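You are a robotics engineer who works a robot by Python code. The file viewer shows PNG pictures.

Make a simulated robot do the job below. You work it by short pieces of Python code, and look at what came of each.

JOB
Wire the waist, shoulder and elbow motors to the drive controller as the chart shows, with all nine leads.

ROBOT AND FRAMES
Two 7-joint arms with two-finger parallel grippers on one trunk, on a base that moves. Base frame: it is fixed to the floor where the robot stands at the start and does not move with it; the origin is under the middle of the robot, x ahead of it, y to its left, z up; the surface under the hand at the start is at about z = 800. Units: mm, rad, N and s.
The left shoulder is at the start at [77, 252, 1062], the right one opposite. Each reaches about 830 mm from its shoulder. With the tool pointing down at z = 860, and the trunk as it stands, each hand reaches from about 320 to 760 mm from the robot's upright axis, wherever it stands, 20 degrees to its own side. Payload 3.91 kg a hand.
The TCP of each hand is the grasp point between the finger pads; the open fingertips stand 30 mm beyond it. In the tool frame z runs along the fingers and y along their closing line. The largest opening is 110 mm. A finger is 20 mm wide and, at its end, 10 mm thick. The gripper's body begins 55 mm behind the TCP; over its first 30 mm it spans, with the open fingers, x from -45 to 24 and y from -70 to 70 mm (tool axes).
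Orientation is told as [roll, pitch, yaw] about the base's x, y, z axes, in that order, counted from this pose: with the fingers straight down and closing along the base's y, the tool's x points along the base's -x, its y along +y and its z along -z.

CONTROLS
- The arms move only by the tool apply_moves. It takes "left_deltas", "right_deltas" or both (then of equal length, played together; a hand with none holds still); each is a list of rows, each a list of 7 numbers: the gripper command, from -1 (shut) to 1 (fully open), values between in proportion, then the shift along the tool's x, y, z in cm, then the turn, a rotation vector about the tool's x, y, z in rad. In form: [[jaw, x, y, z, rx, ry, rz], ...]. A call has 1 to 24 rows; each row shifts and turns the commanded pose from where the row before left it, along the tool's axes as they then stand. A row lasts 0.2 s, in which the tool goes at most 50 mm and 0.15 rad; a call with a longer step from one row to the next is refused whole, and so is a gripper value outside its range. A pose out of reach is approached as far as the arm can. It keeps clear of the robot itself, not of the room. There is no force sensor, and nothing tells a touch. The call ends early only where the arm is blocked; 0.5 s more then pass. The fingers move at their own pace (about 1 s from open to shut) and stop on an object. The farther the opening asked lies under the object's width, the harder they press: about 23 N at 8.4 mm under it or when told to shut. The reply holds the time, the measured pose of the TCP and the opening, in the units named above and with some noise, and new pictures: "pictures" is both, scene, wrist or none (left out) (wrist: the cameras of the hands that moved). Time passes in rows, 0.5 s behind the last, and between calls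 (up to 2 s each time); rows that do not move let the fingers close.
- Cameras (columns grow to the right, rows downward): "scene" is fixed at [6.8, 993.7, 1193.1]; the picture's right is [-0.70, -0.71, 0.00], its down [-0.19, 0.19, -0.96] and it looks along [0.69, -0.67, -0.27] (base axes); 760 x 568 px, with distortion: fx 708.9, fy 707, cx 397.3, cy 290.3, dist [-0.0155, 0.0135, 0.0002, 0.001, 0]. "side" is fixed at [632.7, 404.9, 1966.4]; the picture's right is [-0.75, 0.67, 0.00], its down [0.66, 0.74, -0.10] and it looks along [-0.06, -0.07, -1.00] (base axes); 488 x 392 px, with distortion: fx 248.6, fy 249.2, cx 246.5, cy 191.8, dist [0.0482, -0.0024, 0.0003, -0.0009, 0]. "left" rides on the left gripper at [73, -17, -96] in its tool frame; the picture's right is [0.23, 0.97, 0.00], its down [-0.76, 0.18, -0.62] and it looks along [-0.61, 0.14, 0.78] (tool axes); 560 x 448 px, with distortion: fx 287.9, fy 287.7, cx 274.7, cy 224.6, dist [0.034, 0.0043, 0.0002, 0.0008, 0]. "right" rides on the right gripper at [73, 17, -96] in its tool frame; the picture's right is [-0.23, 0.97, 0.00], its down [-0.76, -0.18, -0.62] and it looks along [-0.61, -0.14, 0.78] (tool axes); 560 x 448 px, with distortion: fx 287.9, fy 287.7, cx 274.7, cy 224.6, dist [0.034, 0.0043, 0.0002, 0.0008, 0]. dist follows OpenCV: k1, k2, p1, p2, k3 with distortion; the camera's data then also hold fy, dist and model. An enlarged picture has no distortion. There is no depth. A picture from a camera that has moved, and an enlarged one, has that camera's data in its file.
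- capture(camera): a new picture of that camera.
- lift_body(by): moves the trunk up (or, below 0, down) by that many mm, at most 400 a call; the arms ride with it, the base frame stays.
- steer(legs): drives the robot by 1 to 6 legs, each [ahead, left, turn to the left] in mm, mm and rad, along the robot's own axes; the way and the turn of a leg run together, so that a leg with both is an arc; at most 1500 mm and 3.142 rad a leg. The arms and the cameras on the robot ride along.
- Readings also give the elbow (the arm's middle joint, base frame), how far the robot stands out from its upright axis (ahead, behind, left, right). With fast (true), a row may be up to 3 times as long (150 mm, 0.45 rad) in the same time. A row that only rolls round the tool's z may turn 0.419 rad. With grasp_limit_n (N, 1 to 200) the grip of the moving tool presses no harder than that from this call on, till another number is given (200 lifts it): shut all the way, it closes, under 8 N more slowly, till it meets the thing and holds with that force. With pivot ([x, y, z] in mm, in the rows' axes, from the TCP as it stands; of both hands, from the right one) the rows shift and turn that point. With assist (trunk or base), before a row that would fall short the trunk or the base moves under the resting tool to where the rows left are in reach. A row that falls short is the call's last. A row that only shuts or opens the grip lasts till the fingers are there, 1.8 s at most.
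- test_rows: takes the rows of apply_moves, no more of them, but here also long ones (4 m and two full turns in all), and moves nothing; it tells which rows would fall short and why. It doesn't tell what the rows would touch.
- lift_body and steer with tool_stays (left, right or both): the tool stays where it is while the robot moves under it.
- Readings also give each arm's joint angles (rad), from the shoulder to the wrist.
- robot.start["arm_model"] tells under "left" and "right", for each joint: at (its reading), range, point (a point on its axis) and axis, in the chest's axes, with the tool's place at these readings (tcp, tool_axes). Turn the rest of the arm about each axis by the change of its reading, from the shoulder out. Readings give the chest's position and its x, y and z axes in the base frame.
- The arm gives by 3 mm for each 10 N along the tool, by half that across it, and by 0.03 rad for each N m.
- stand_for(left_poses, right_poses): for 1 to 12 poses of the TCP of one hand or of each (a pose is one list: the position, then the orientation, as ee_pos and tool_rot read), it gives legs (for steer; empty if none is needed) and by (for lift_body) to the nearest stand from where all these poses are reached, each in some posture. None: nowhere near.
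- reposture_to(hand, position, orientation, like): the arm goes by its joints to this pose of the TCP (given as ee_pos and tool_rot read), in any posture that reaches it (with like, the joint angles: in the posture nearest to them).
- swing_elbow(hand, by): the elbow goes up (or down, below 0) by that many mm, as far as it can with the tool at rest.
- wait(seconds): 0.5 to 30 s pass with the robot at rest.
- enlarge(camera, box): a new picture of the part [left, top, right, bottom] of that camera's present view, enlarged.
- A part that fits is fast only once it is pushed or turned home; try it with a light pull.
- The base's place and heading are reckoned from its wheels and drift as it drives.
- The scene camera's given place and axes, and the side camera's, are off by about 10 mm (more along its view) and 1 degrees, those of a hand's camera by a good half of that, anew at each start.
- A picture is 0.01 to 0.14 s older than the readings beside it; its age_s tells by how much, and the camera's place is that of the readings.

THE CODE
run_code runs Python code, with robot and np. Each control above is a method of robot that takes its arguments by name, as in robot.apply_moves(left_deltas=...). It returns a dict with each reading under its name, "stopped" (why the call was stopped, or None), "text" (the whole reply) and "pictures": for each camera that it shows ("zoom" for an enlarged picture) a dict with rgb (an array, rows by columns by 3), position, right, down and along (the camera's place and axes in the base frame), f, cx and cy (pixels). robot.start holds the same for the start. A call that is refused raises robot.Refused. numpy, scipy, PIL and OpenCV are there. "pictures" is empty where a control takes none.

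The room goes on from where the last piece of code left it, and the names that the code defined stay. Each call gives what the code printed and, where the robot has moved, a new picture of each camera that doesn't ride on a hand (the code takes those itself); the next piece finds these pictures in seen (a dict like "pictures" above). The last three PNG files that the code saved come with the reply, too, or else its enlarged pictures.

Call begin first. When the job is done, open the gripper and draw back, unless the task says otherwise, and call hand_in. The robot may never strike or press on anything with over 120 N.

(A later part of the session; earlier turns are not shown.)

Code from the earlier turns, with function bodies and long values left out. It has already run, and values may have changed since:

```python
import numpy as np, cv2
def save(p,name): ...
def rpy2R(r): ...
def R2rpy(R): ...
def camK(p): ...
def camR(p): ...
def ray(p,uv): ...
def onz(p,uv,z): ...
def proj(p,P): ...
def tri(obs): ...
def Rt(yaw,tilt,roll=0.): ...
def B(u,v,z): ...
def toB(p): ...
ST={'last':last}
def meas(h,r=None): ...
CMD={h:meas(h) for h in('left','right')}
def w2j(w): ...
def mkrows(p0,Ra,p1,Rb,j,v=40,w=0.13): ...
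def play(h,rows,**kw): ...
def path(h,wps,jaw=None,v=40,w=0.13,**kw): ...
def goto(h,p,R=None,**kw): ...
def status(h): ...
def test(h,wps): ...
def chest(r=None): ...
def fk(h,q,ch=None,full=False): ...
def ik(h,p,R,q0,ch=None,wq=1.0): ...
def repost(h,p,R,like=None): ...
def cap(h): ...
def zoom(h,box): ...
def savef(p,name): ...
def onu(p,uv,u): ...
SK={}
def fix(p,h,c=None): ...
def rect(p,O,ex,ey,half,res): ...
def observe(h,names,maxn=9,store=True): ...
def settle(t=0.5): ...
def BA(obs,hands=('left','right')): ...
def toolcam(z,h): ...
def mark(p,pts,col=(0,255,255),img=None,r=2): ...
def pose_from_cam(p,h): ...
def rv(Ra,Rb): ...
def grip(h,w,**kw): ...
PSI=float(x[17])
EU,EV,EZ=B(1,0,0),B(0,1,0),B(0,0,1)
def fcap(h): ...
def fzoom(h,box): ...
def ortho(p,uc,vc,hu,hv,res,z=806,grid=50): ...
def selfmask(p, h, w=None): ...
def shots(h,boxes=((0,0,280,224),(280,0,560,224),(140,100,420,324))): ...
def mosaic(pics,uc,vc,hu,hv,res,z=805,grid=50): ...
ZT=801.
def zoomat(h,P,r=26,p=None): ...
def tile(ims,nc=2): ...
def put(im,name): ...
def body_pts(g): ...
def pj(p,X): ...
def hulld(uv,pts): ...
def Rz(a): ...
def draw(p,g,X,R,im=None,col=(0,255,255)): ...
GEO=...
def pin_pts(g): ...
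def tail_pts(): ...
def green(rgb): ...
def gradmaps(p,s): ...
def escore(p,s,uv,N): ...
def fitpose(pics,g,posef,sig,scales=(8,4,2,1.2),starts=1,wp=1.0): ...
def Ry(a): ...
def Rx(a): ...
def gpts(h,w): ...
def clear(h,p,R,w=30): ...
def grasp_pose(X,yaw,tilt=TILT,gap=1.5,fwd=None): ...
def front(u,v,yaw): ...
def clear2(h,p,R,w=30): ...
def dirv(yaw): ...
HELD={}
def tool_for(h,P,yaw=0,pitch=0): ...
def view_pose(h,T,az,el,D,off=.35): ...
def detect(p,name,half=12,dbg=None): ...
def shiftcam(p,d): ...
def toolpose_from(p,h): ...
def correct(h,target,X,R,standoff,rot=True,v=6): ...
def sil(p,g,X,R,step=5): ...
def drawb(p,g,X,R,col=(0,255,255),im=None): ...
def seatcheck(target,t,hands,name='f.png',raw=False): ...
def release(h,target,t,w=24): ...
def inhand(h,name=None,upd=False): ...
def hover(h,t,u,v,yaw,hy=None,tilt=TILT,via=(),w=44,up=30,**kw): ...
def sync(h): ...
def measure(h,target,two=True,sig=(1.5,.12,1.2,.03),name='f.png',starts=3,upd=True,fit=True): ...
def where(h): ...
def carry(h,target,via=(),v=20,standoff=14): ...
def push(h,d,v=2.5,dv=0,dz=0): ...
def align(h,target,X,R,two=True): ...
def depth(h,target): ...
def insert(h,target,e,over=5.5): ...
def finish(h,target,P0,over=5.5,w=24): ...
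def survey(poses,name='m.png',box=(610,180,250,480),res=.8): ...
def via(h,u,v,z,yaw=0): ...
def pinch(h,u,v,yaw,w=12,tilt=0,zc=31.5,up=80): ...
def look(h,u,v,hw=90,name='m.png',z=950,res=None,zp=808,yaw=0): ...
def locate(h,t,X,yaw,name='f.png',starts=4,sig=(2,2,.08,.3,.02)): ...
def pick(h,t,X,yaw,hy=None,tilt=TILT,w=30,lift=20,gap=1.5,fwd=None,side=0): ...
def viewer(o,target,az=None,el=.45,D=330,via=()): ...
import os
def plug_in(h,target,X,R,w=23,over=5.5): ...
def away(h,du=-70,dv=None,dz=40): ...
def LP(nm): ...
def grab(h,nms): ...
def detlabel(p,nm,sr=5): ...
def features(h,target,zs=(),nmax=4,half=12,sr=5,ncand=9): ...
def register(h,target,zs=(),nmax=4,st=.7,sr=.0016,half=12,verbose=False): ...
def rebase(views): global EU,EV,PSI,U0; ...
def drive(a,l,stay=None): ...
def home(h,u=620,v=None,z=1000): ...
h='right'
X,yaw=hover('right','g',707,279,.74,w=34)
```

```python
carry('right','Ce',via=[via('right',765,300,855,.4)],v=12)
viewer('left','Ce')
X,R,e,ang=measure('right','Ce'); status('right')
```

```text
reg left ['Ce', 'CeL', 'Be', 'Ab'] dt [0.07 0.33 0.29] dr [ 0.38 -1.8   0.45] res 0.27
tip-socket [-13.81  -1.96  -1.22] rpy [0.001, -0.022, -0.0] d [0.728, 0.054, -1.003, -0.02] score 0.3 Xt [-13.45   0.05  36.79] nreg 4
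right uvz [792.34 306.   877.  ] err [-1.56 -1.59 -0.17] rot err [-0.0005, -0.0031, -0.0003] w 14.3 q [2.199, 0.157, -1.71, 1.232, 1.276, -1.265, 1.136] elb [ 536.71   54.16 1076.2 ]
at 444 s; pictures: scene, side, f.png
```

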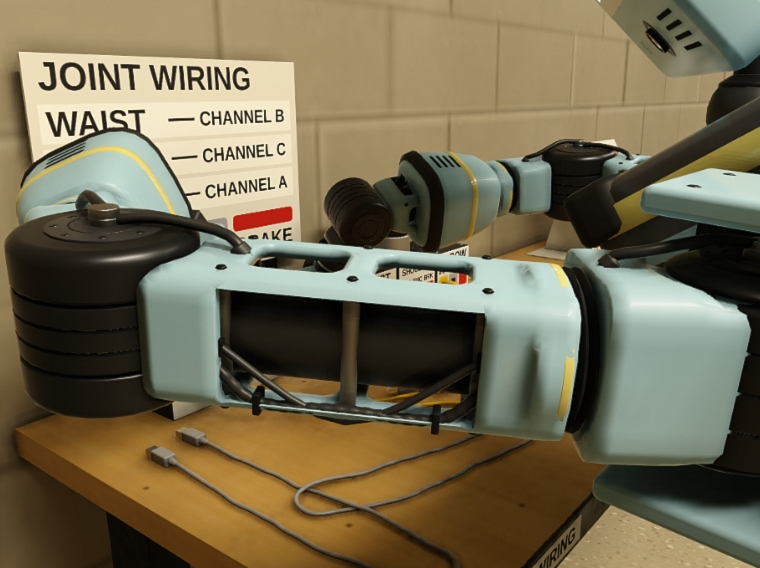

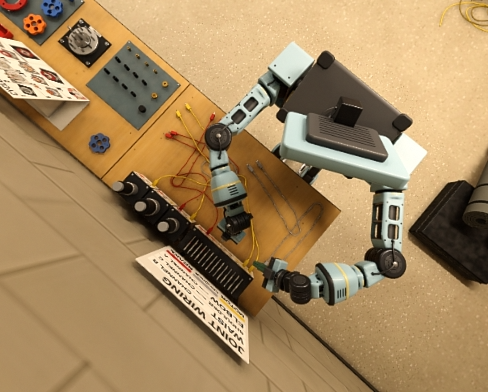

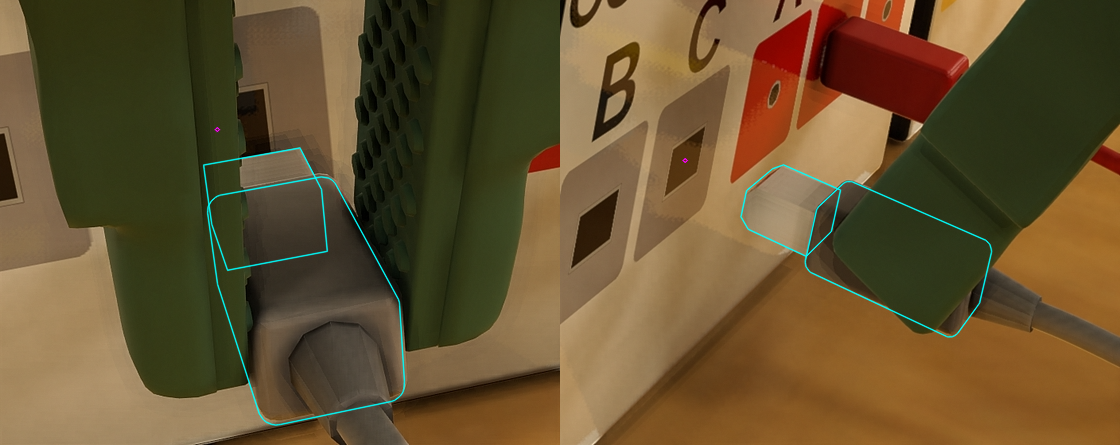

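```python
x=plug_in('right','Ce',X,R)
away('left'); home('left',600,620); away('right',dv=-20)
q=look('right',670,250,130,z=1020)
```

```text
reg left ['Ce', 'CeL', 'Be', 'Ab'] dt [ 0.27 -0.27 -0.  ] dr [-0.48 -2.07  0.29] res 0.41
tip-socket [-4.85  0.41  0.18] rpy [-0.002, 0.012, 0.003] d [0.082, -0.006, 0.189, 0.01] score 0.31 Xt [-13.6   -0.01  36.65] nreg 4
tip-socket [3.   0.04 0.16] rpy [-0.005, 0.017, 0.0] d [0.0, 0.0, 0.0, 0.0] score 0 Xt [-13.6   -0.01  36.65] nreg 4
tip-socket [13.33  0.21 -0.17] rpy [-0.007, 0.031, -0.001] d [0.0, 0.0, 0.0, 0.0] score 0 Xt [-13.6   -0.01  36.65] nreg 4
Ce front face - socket [0.181, 0.254, 0.373, 0.027, -0.003, -0.027] score 0.25
tip-socket [13.29  0.24 -0.15] rpy [-0.007, 0.031, -0.0] d [0.0, 0.0, 0.0, 0.0] score 0 Xt [-13.6   -0.01  36.65] nreg 4
tip-socket [13.24  0.23  0.  ] rpy [-0.0, 0.012, 0.0] d [0.0, 0.0, 0.0, 0.0] score 0 Xt [-13.6   -0.01  36.65] nreg 4
pull test: moved -0.06
Ce front face - socket [-0.12, 0.291, 0.243, 0.021, 0.007, 0.022] score 0.48
at 462 s; pictures: scene, side, f3.png, m.png
```

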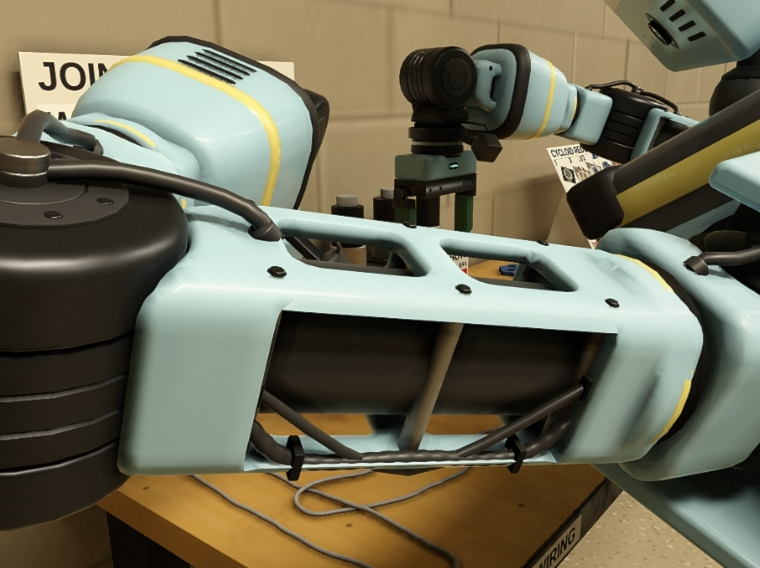

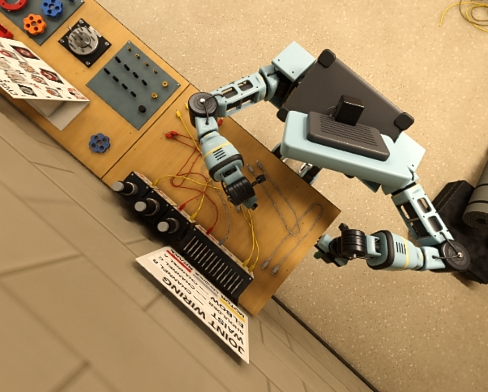

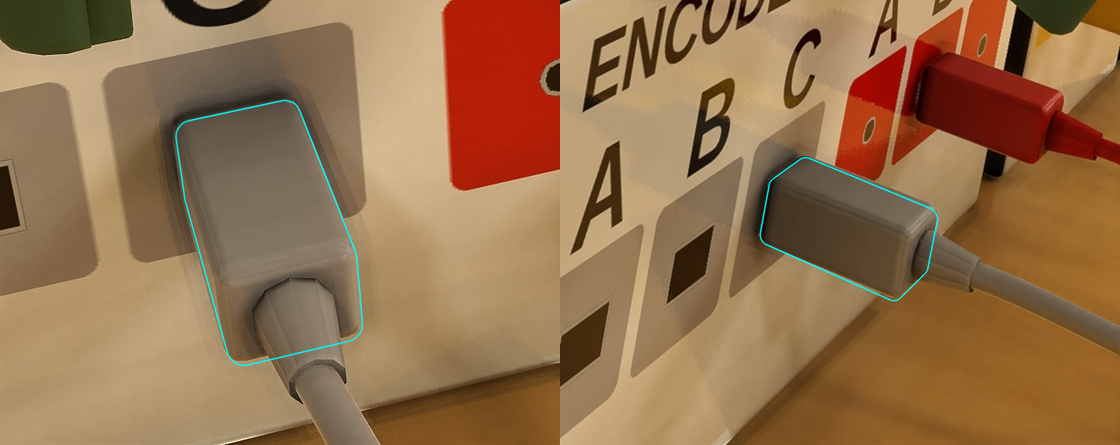

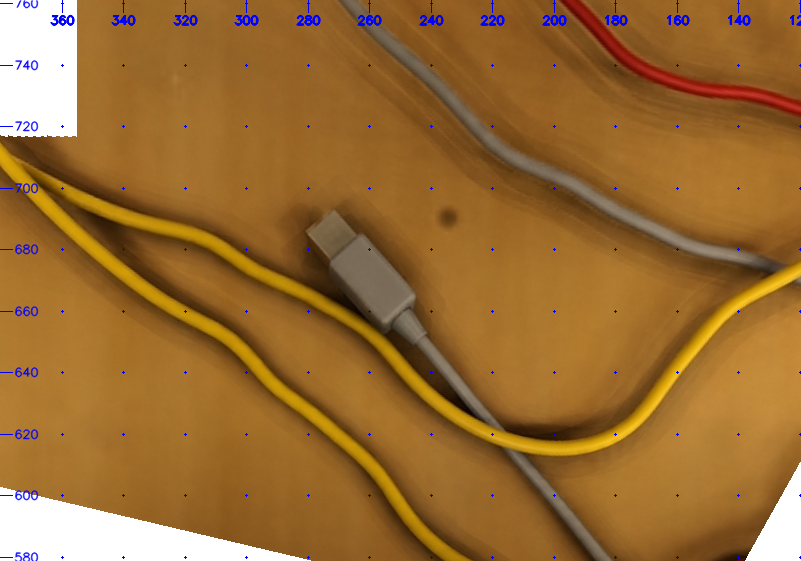

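```python
def shift_plug(h,u,v,yaw,du,dv,dyaw=0,gap=6.3,w=24,lift=3,along=0):
    Rg=Rt(PSI+yaw,0); pg=B(u,v,ZT+gap+29.6)+dirv(yaw)*along
    c=clear2(h,pg,Rg,w); assert min(c['box'],c['fins'],c['mot'],c['cam'])>3,c
    path(h,[(pg+[0,0,70],Rg),(pg+[0,0,20],Rg)],jaw=w2j(w)); e1=where(h)-CMD[h][0]
    goto(h,pg-np.clip(e1,-3,3)*.8,Rg,v=5); print('err',toB(where(h)-pg)); ww=grip(h,0); print('width',ww); assert 11<ww<15.3
    p=CMD[h][0]; path(h,[(p+[0,0,lift],None),(p+B(du,dv,lift),Rt(PSI+yaw+dyaw,0)),(p+B(du,dv,0),None)],v=6,w=.08); grip(h,w); goto(h,CMD[h][0]+[0,0,45],v=12)
shift_plug('right',668.5,259.5,.66,14,-17,along=3)
X,yaw=hover('right','g',682,242.5,.66,w=34); assert ST['sc']>.45
pick('right','g',X,yaw,w=27)
```

```text
err [-0.52 -0.1  -0.62]
width 14.2
right uvz [671.32 234.71 865.  ] err [-0.22  0.32  1.08] rot err [0.0016, -0.0041, 0.0012] w 34.2 q [2.061, 0.646, -1.541, 1.916, 1.248, -1.218, 0.644] elb [ 483.51  -98.54 1034.3 ]
g plug front [694.41 250.24 807.78] yaw 0.532 d [1.352, -0.841, -0.128, 0.484, 0.013] score 0.71
err [-0.49 -0.74 -0.  ] [-0.98  0.14  1.37]
g width 14.2 14.2 Xt [-14.35   0.    37.89]
at 478 s; pictures: scene, side, f.png, f1.png
```

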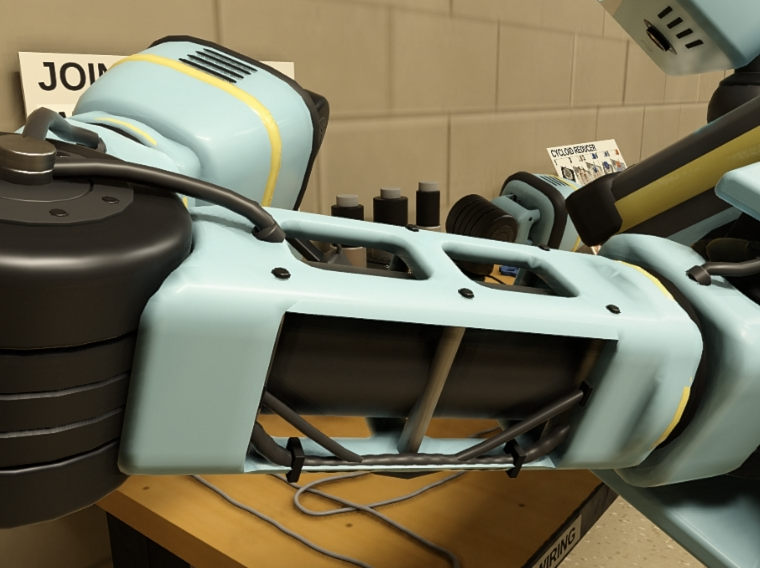

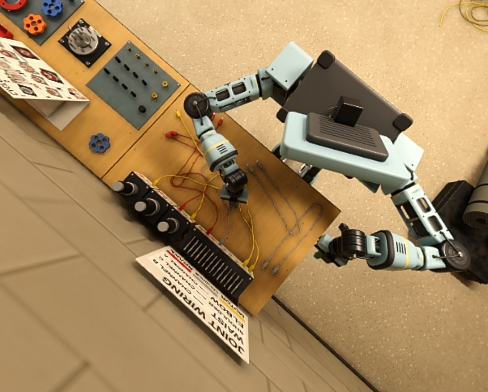

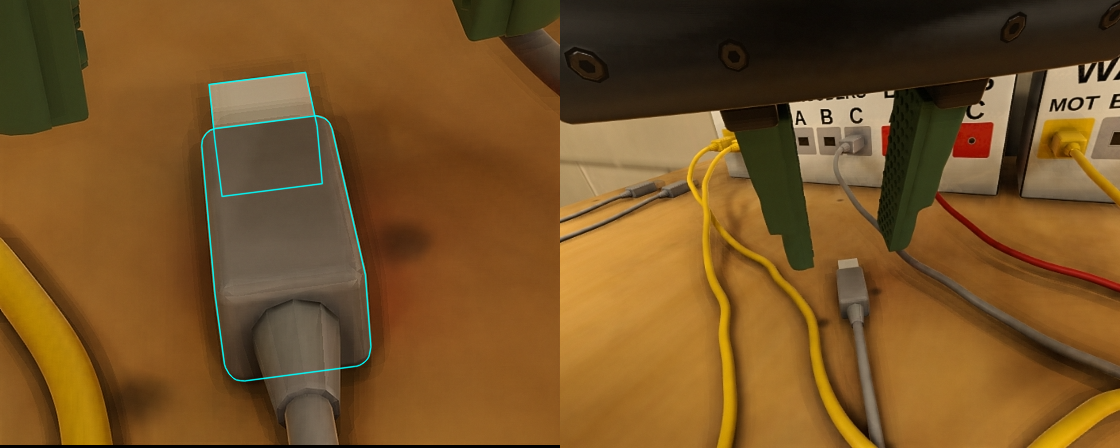

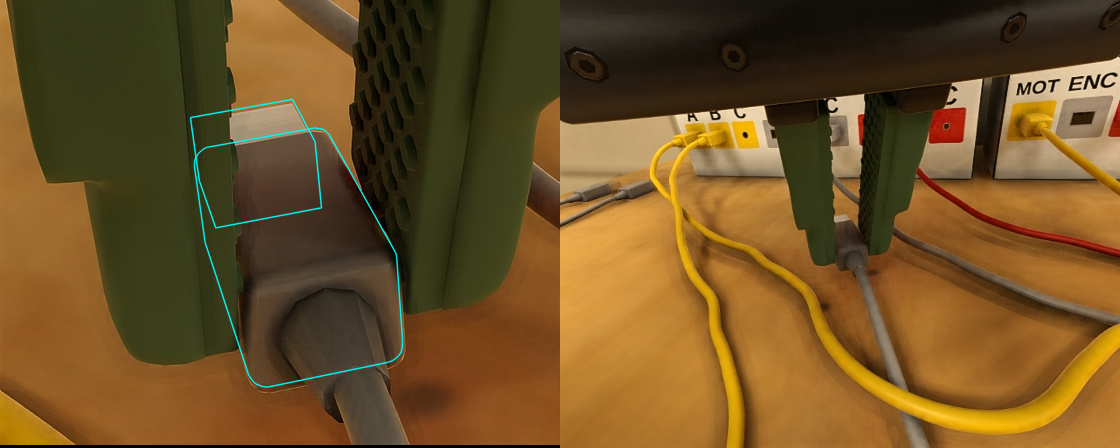

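```python
goto('left',B(600,430,1040),Rt(PSI-.9,.2))
path('right',[via('right',730,215,865,.1),via('right',755,130,888,-.4),via('right',770,30,885,-.5)],v=12,w=.08); put(cap('left')['rgb'][::-1,::-1],'l.png')
carry('right','Se',via=[via('right',780,-6,872,-.2)],v=10)
viewer('left','Se')
X,R,e,ang=measure('right','Se'); status('right')
```

```text
reg left ['Se', 'SeL', 'Sm', 'Sb'] dt [-0.15  0.32 -0.15] dr [ 0.78 -1.45 -0.27] res 0.26
tip-socket [-15.35  -2.15   1.21] rpy [0.003, -0.003, -0.001] d [-0.537, 0.048, -0.251, -0.003] score 0.32 Xt [-13.75   0.05  37.89] nreg 4
right uvz [791.53 -10.18 881.  ] err [-0.36 -2.3   2.04] rot err [0.0014, 0.0032, -0.0031] w 14.2 q [2.07, 0.864, -1.494, 1.464, 1.276, -1.234, 0.632] elb [ 436.2  -156.58 1046.7 ]
at 491 s; pictures: scene, side, l.png, f.png
```

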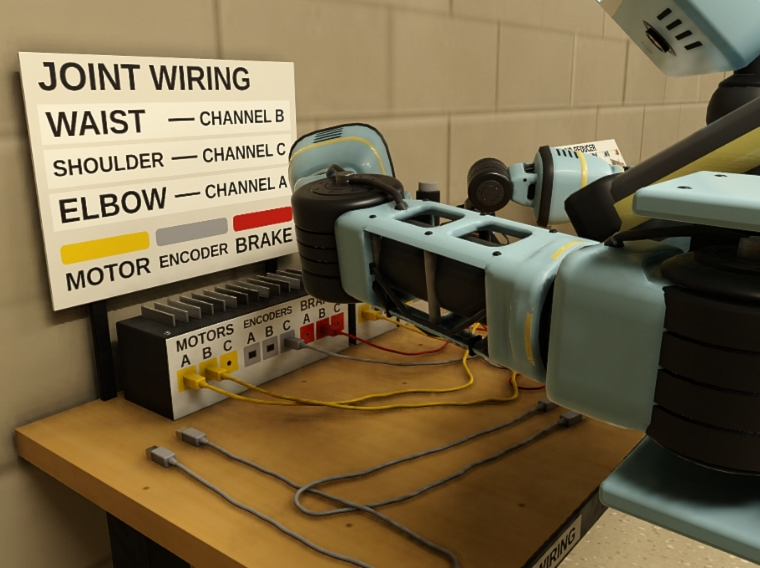

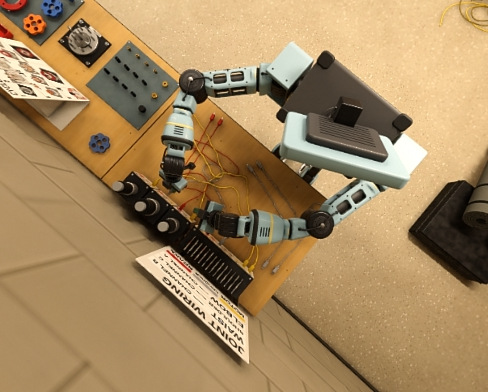

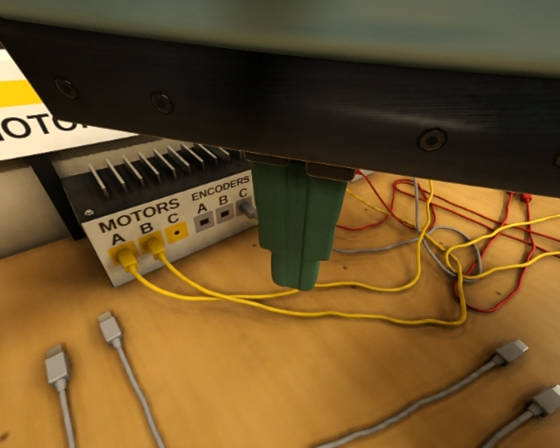

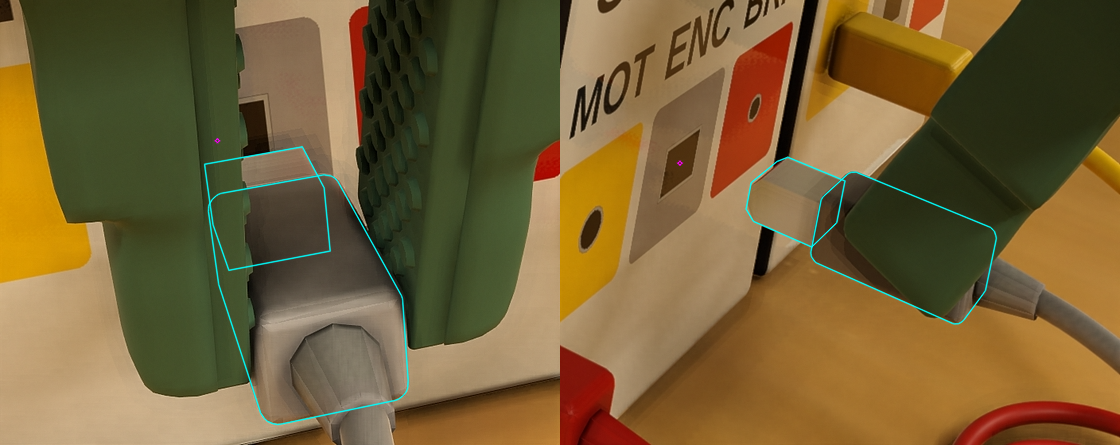

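```python
x=plug_in('right','Se',X,R)
away('left'); away('right'); goto('left',B(640,400,1020),Rt(PSI,0))
PICS=survey([('right',620,30),('right',490,-110),('right',530,100),('left',640,400),('left',540,450)])
```

```text
reg left ['Se', 'SeL', 'Sm', 'Sb'] dt [-0.16  0.36 -0.13] dr [ 0.48 -1.64 -0.45] res 0.28
tip-socket [-4.68  0.01 -0.49] rpy [0.003, -0.006, -0.002] d [0.116, 0.057, -0.004, -0.003] score 0.34 Xt [-13.86   0.06  37.95] nreg 4
tip-socket [3.01 0.15 0.08] rpy [0.001, -0.004, -0.003] d [0.0, 0.0, 0.0, 0.0] score 0 Xt [-13.86   0.06  37.95] nreg 4
tip-socket [13.16  0.03  0.  ] rpy [0.001, 0.006, -0.004] d [0.0, 0.0, 0.0, 0.0] score 0 Xt [-13.86   0.06  37.95] nreg 4
Se front face - socket [0.21, 0.151, 0.214, -0.003, -0.008, -0.022] score 0.28
tip-socket [13.17  0.03  0.  ] rpy [0.001, 0.007, -0.004] d [0.0, 0.0, 0.0, 0.0] score 0 Xt [-13.86   0.06  37.95] nreg 4
tip-socket [13.09  0.01  0.1 ] rpy [-0.003, -0.007, -0.004] d [0.0, 0.0, 0.0, 0.0] score 0 Xt [-13.86   0.06  37.95] nreg 4
pull test: moved -0.08
Se front face - socket [-0.074, 0.304, 0.075, 0.01, -0.005, -0.005] score 0.5
at 517 s; pictures: scene, side, f3.png, m.png
```

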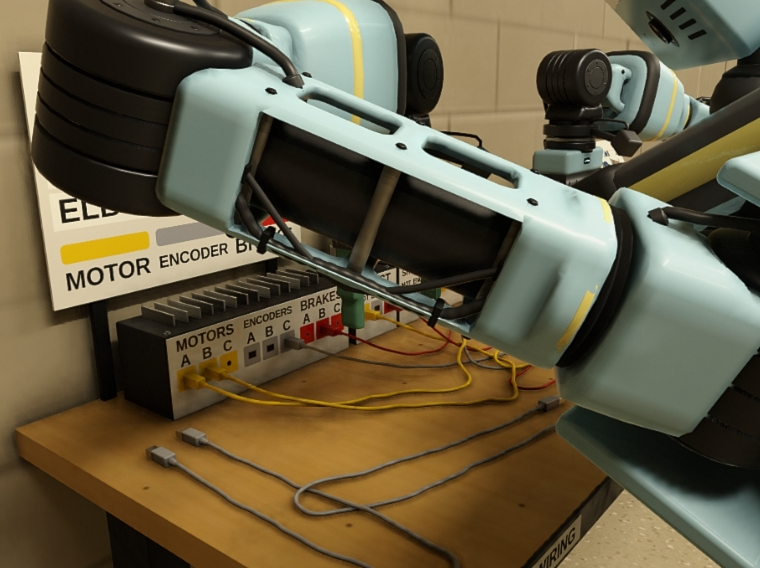

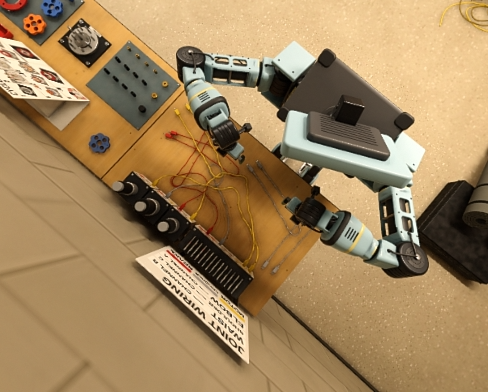

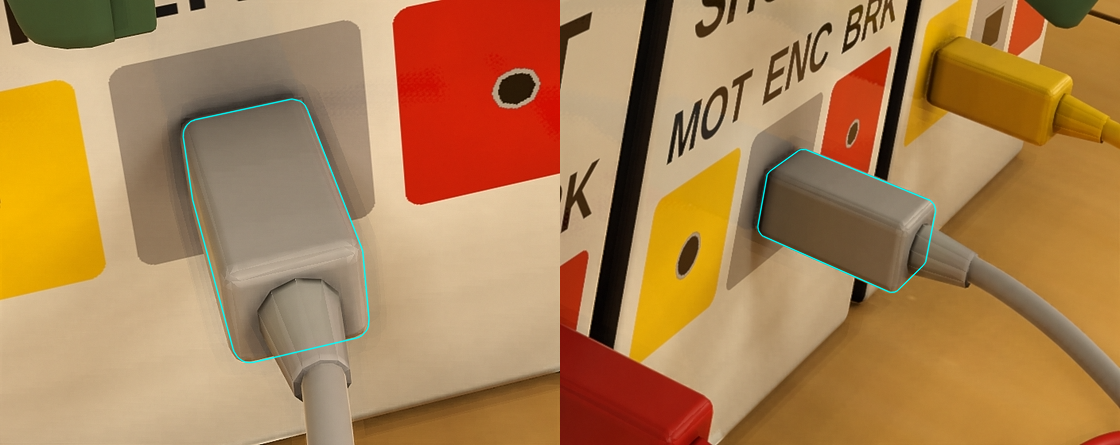

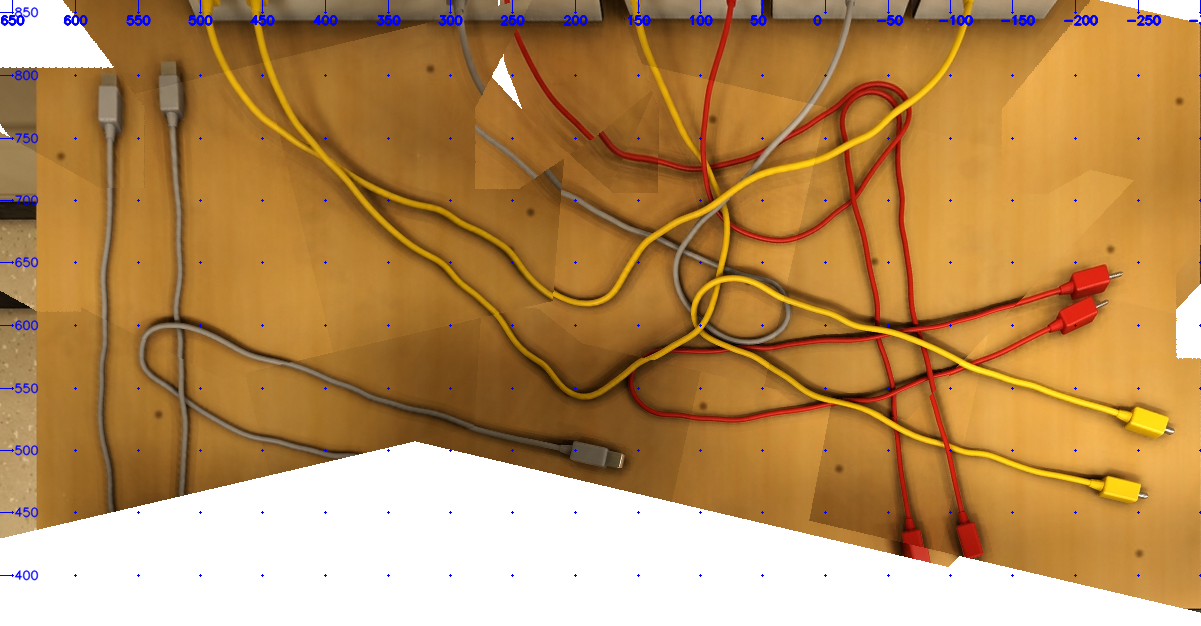

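```python
home('left',600,650)
pt=SK['Cm']-EU*24+[0,0,26]; print(test('right',[(B(700,300,950),Rt(PSI,.52)),(pt-EU*30,None),(pt,None)]))
X,yaw=hover('right','y',522,-256,-1.8,tilt=.52,w=36,via=[(B(540,-100,1000),Rt(PSI-.9,.3))]); assert ST['sc']>.5
pick('right','y',X,yaw,tilt=.52)
```

```text
every row is in reach
right uvz [ 524.34 -242.12  865.4 ] err [-1.09 -0.81  1.9 ] rot err [-0.0036, 0.0038, -0.0049] w 36.0 q [1.991, 1.489, -1.541, 1.92, 1.108, -1.792, 2.197] elb [ 255.22 -248.51 1058.7 ]
y plug front [ 518.42 -268.71  807.27] yaw -1.898 d [-0.399, 0.921, -0.098, -0.029, 0.012] score 0.75
err [-1.17 -1.83  2.15] [-1.13 -1.58 -0.54]
y width 14.3 14.3 Xt [-11.59   0.    36.56]
at 529 s; pictures: scene, side, f.png, f1.png
```

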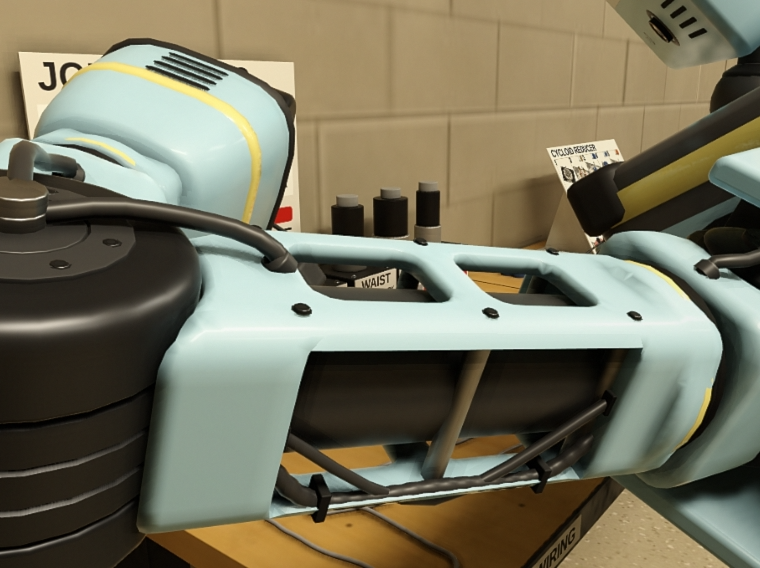

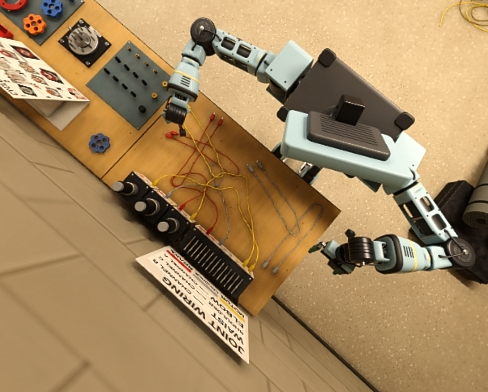

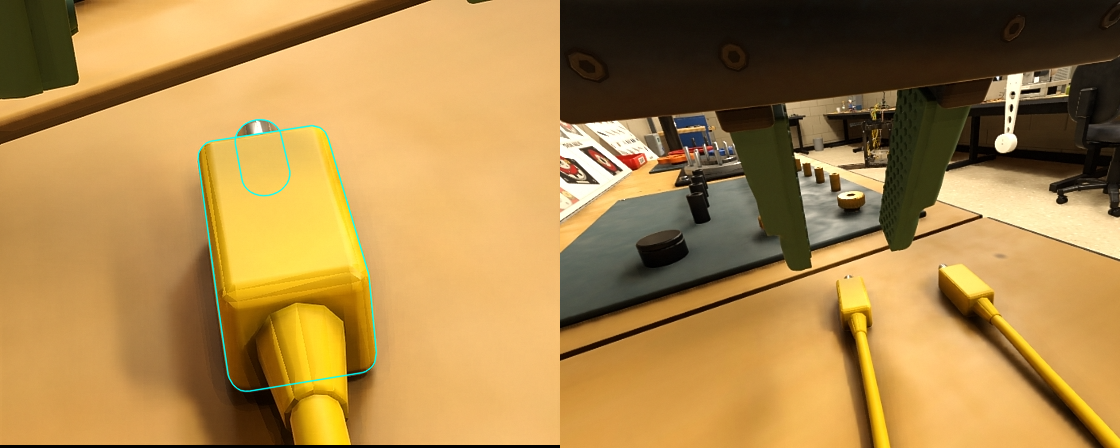

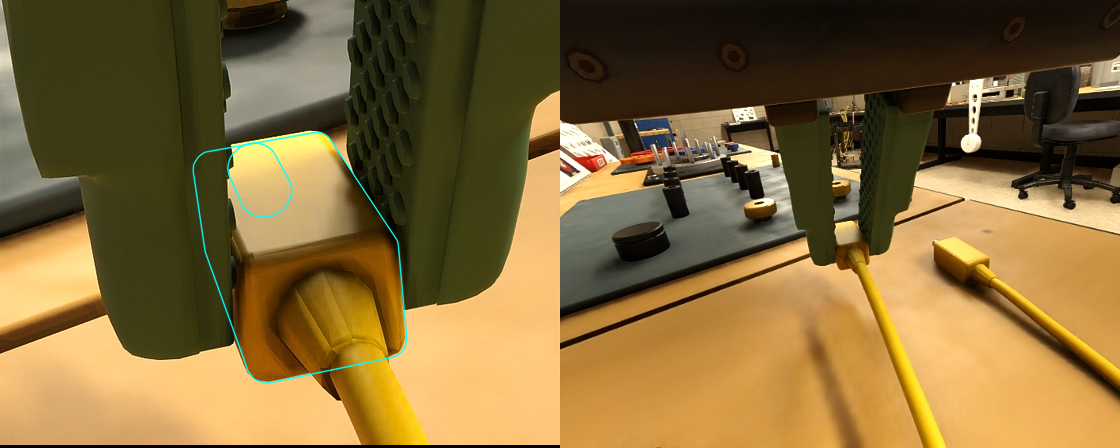

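```python
wps=[via('right',560,-225,900,-1.6),via('right',660,-120,975,-1.0),via('right',730,60,1010,-.3),via('right',750,230,985,.3),via('right',765,350,920,.4)]
print(test('right',wps))
path('right',wps[:3],v=15,w=.08); a=zoom('side',[150,90,340,290])['rgb']
path('right',wps[3:],v=15,w=.08); b=zoom('side',[150,90,340,290])['rgb']
put(tile([a,b]),'f.png'); status('right')
```

```text
every row is in reach
right uvz [738.23 336.74 945.4 ] err [-0.77 -2.27 -0.56] rot err [-0.0035, 0.0026, -0.0039] w 14.3 q [2.117, 0.257, -1.396, 1.532, 1.152, -1.403, 0.866] elb [ 530.34   21.61 1062.  ]
at 541 s; pictures: scene, side, f.png
```

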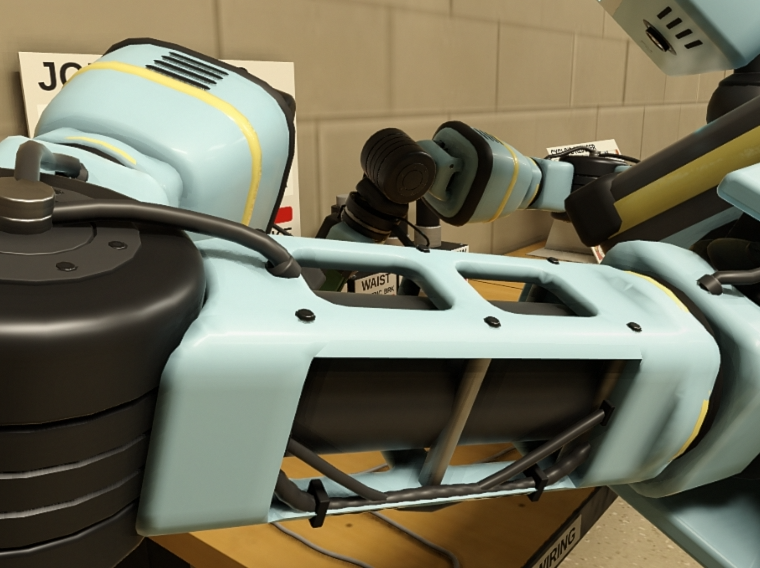

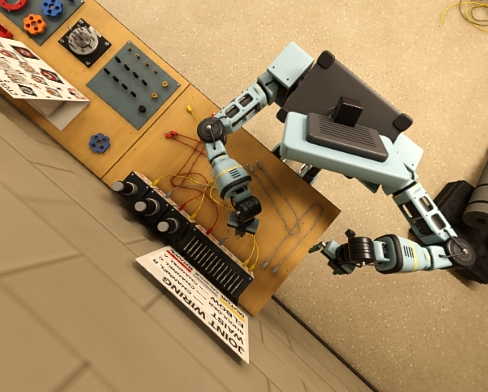

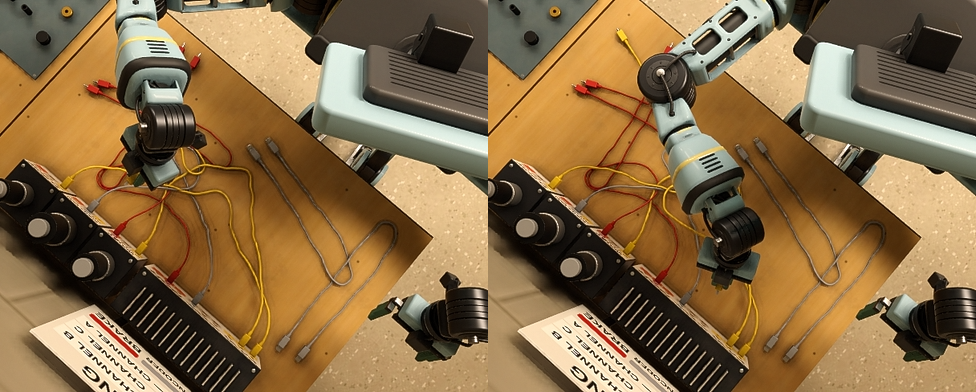

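```python
carry('right','Cm',via=[via('right',795,405,885,.15)],v=10)
viewer('left','Cm',el=.5)
X,R,e,ang=measure('right','Cm'); status('right')
```

```text
tip-socket [-11.86  -2.99   0.75] rpy [-0.003, -0.012, -0.005] d [1.176, -0.007, -0.217, -0.011] score 0.46 Xt [-12.5   -0.01  37.33] nreg 4
right uvz [797.38 410.15 877.  ] err [ 0.7  -3.42  0.58] rot err [-0.0026, -0.0003, -0.0024] w 14.3 q [2.033, -0.159, -1.484, 0.909, 0.974, -1.346, 1.101] elb [ 523.98  161.19 1038.2 ]
at 548 s; pictures: scene, side, f.png
```

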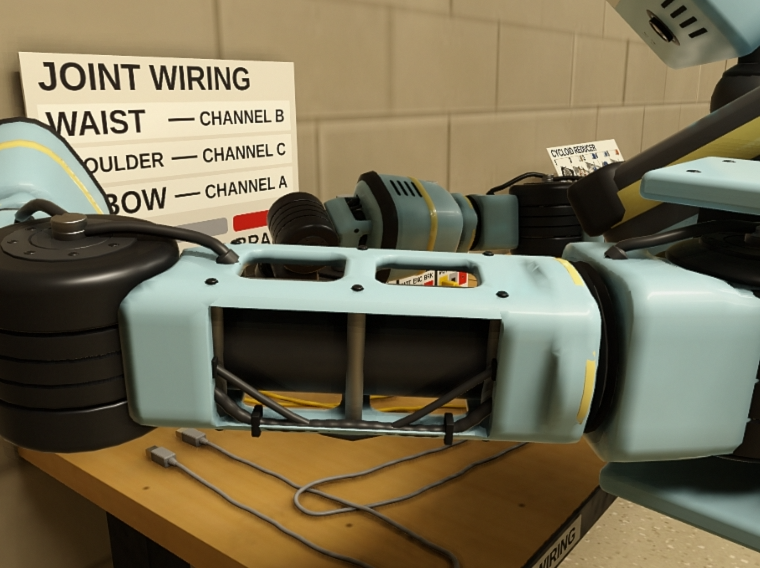

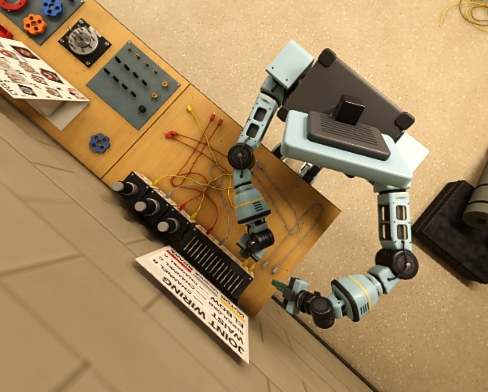

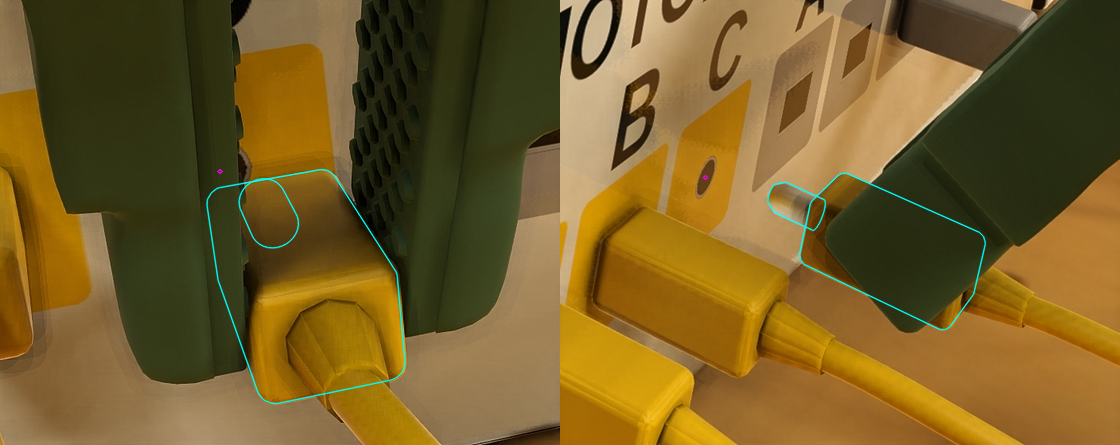

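```python
x=plug_in('right','Cm',X,R)
away('left'); home('left',600,650); away('right'); goto('right',B(680,200,1020),Rt(PSI,0))
PICS=survey([('right',620,200),('right',620,-80),('right',490,-110)],box=(610,60,250,360),res=.7)
```

```text
tip-socket [-5.09  0.18 -0.33] rpy [-0.002, 0.001, -0.003] d [0.113, -0.023, -0.267, -0.001] score 0.43 Xt [-12.47  -0.02  37.62] nreg 4
tip-socket [ 3.34 -0.04  0.01] rpy [-0.003, 0.004, -0.005] d [0.0, 0.0, 0.0, 0.0] score 0 Xt [-12.47  -0.02  37.62] nreg 4
tip-socket [ 9.33  0.01 -0.18] rpy [-0.006, 0.015, -0.005] d [0.0, 0.0, 0.0, 0.0] score 0 Xt [-12.47  -0.02  37.62] nreg 4
Cm front face - socket [1.956, -0.522, -0.449, -0.018, -0.01, -0.005] score 0.39
Traceback (most recent call last):
  File "code72", line 2, in <module>
    x=plug_in('right','Cm',X,R)
  File "code49", line 5, in plug_in
    if x[0]<-.5 and e3[0]<l-.6 or abs(x[0])>1.3: raise RuntimeError('check seat')
                                                 ^^^^^^^^^^^^^^^^^^^^^^^^^^^^^^^^
RuntimeError: check seat
at 553 s; pictures: scene, side, f.png, f2.png
```

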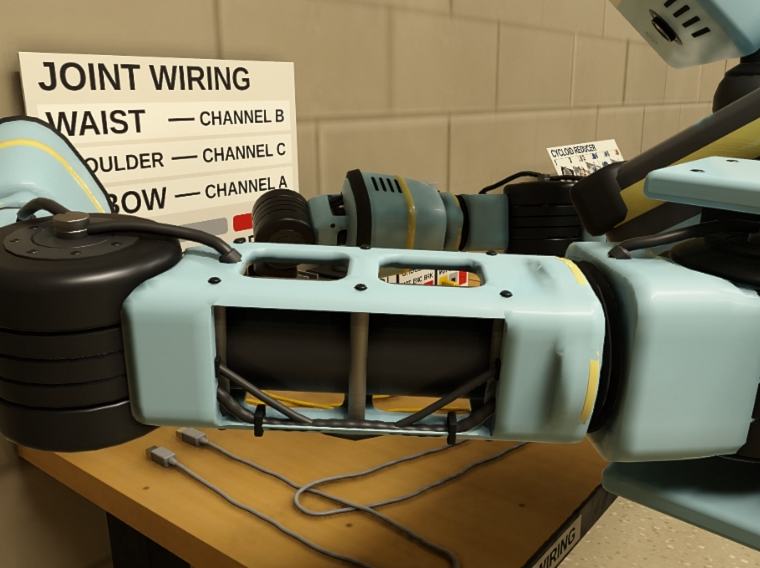

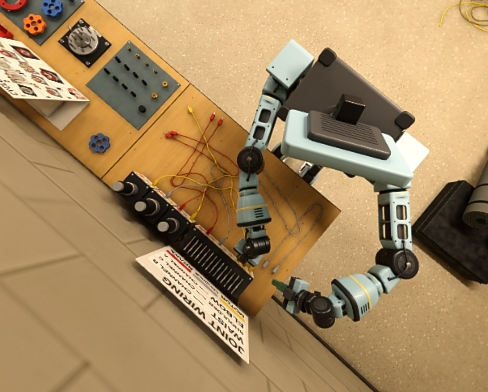

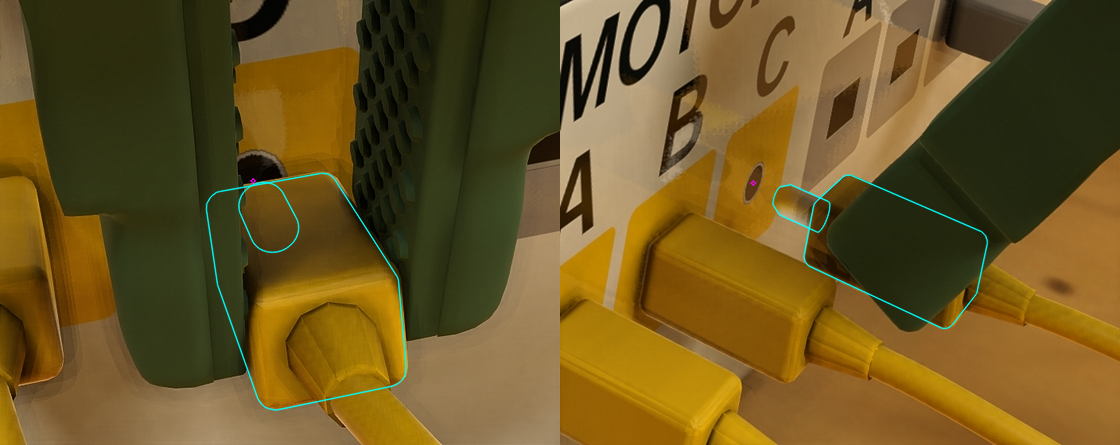

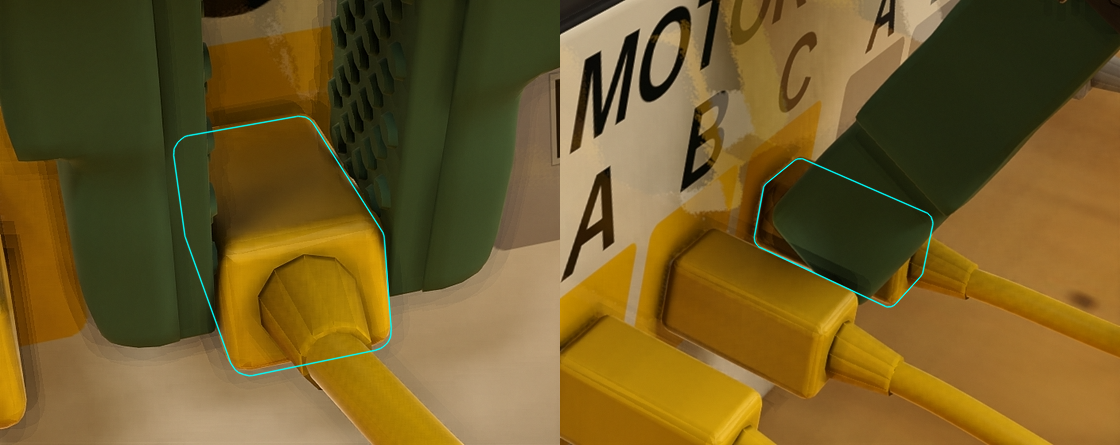

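```python
def plug_in(h,target,X,R,w=23,over=5.5):
    e=align(h,target,X,R); P0,e3,x=insert(h,target,e,over); l=GEO[HELD[h][0]]['l']; ST['P0']=P0
    if e3[0]<l-.6 or x[0]<-1.3: raise RuntimeError('check seat')
    x=finish(h,target,P0,over,w)
    for n in('f.png','f2.png','f1.png','f0.png'):
        if os.path.exists(n): os.remove(n)
    return x
x=finish('right','Cm',ST['P0'],w=23)
away('left'); home('left',600,650); away('right'); goto('right',B(680,200,1020),Rt(PSI,0))
PICS=survey([('right',620,200),('right',620,-80),('right',490,-110)],box=(610,60,250,360),res=.7)
```

```text
tip-socket [ 9.33  0.02 -0.18] rpy [-0.005, 0.015, -0.006] d [0.0, 0.0, 0.0, 0.0] score 0 Xt [-12.47  -0.02  37.62] nreg 4
tip-socket [ 9.31  0.01 -0.09] rpy [-0.001, -0.0, -0.003] d [0.0, 0.0, 0.0, 0.0] score 0 Xt [-12.47  -0.02  37.62] nreg 4
pull test: moved -0.01
Cm front face - socket [-0.247, -0.107, 0.101, 0.014, 0.006, 0.037] score 0.74
at 572 s; pictures: scene, side, f3.png, m.png
```

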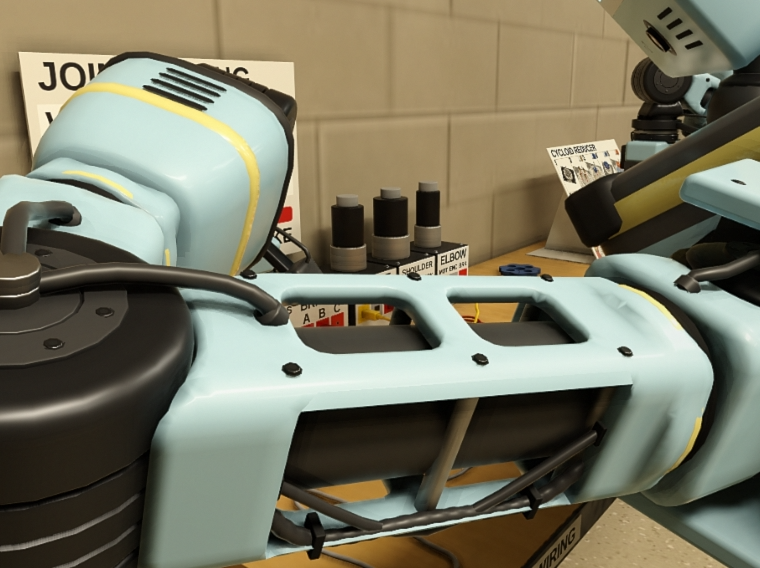

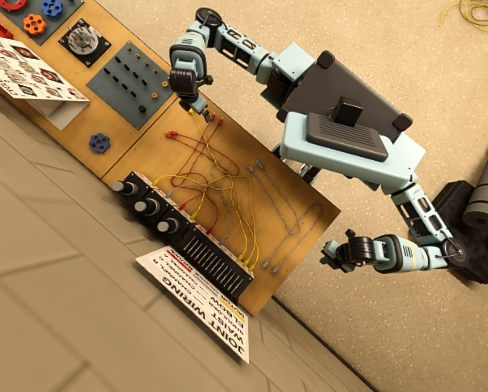

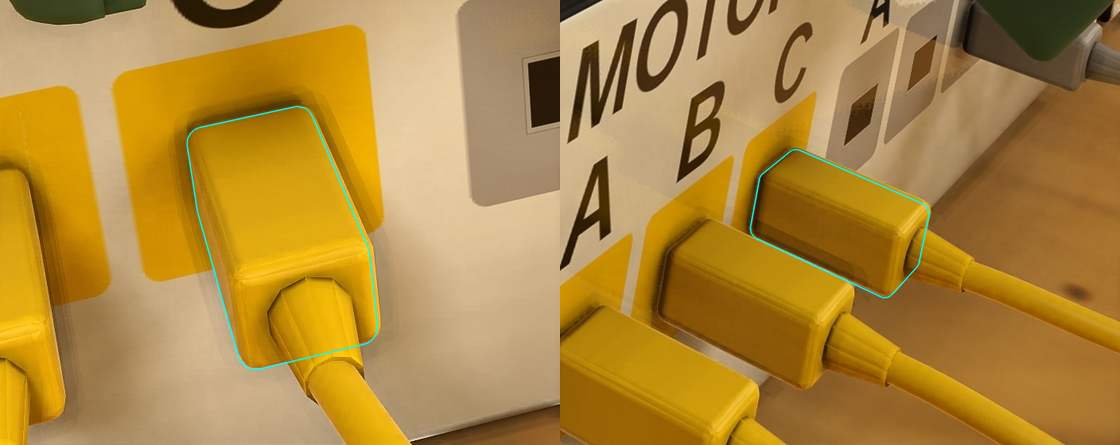

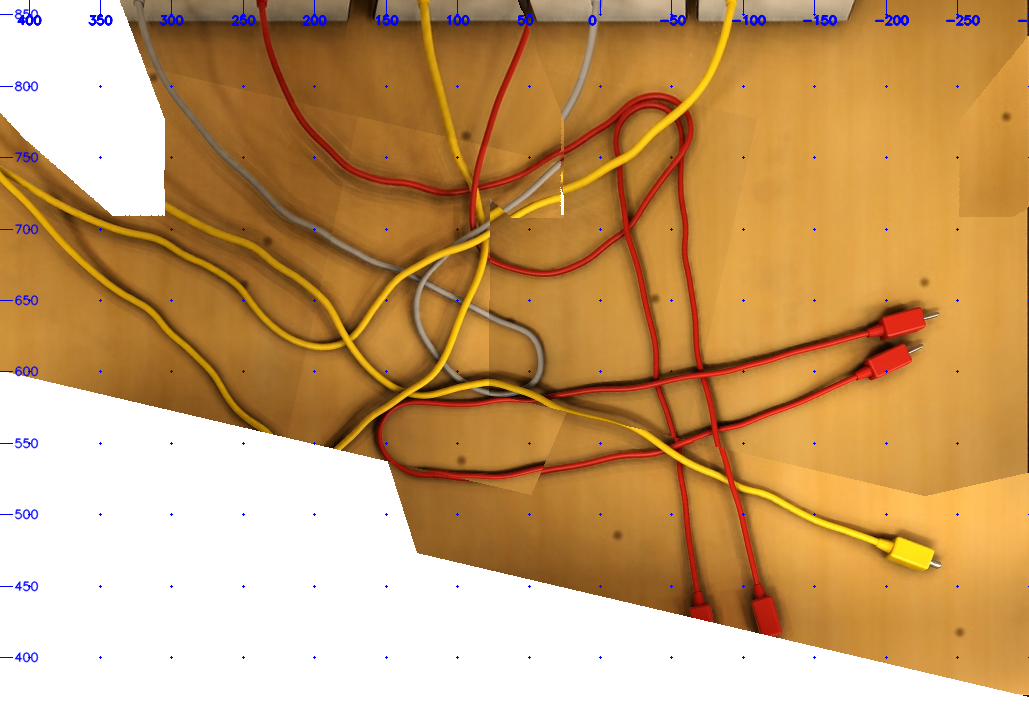

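```python
q=look('right',620,-190,70,z=930)
```

```text
at 574 s; pictures: scene, side, m.png
```

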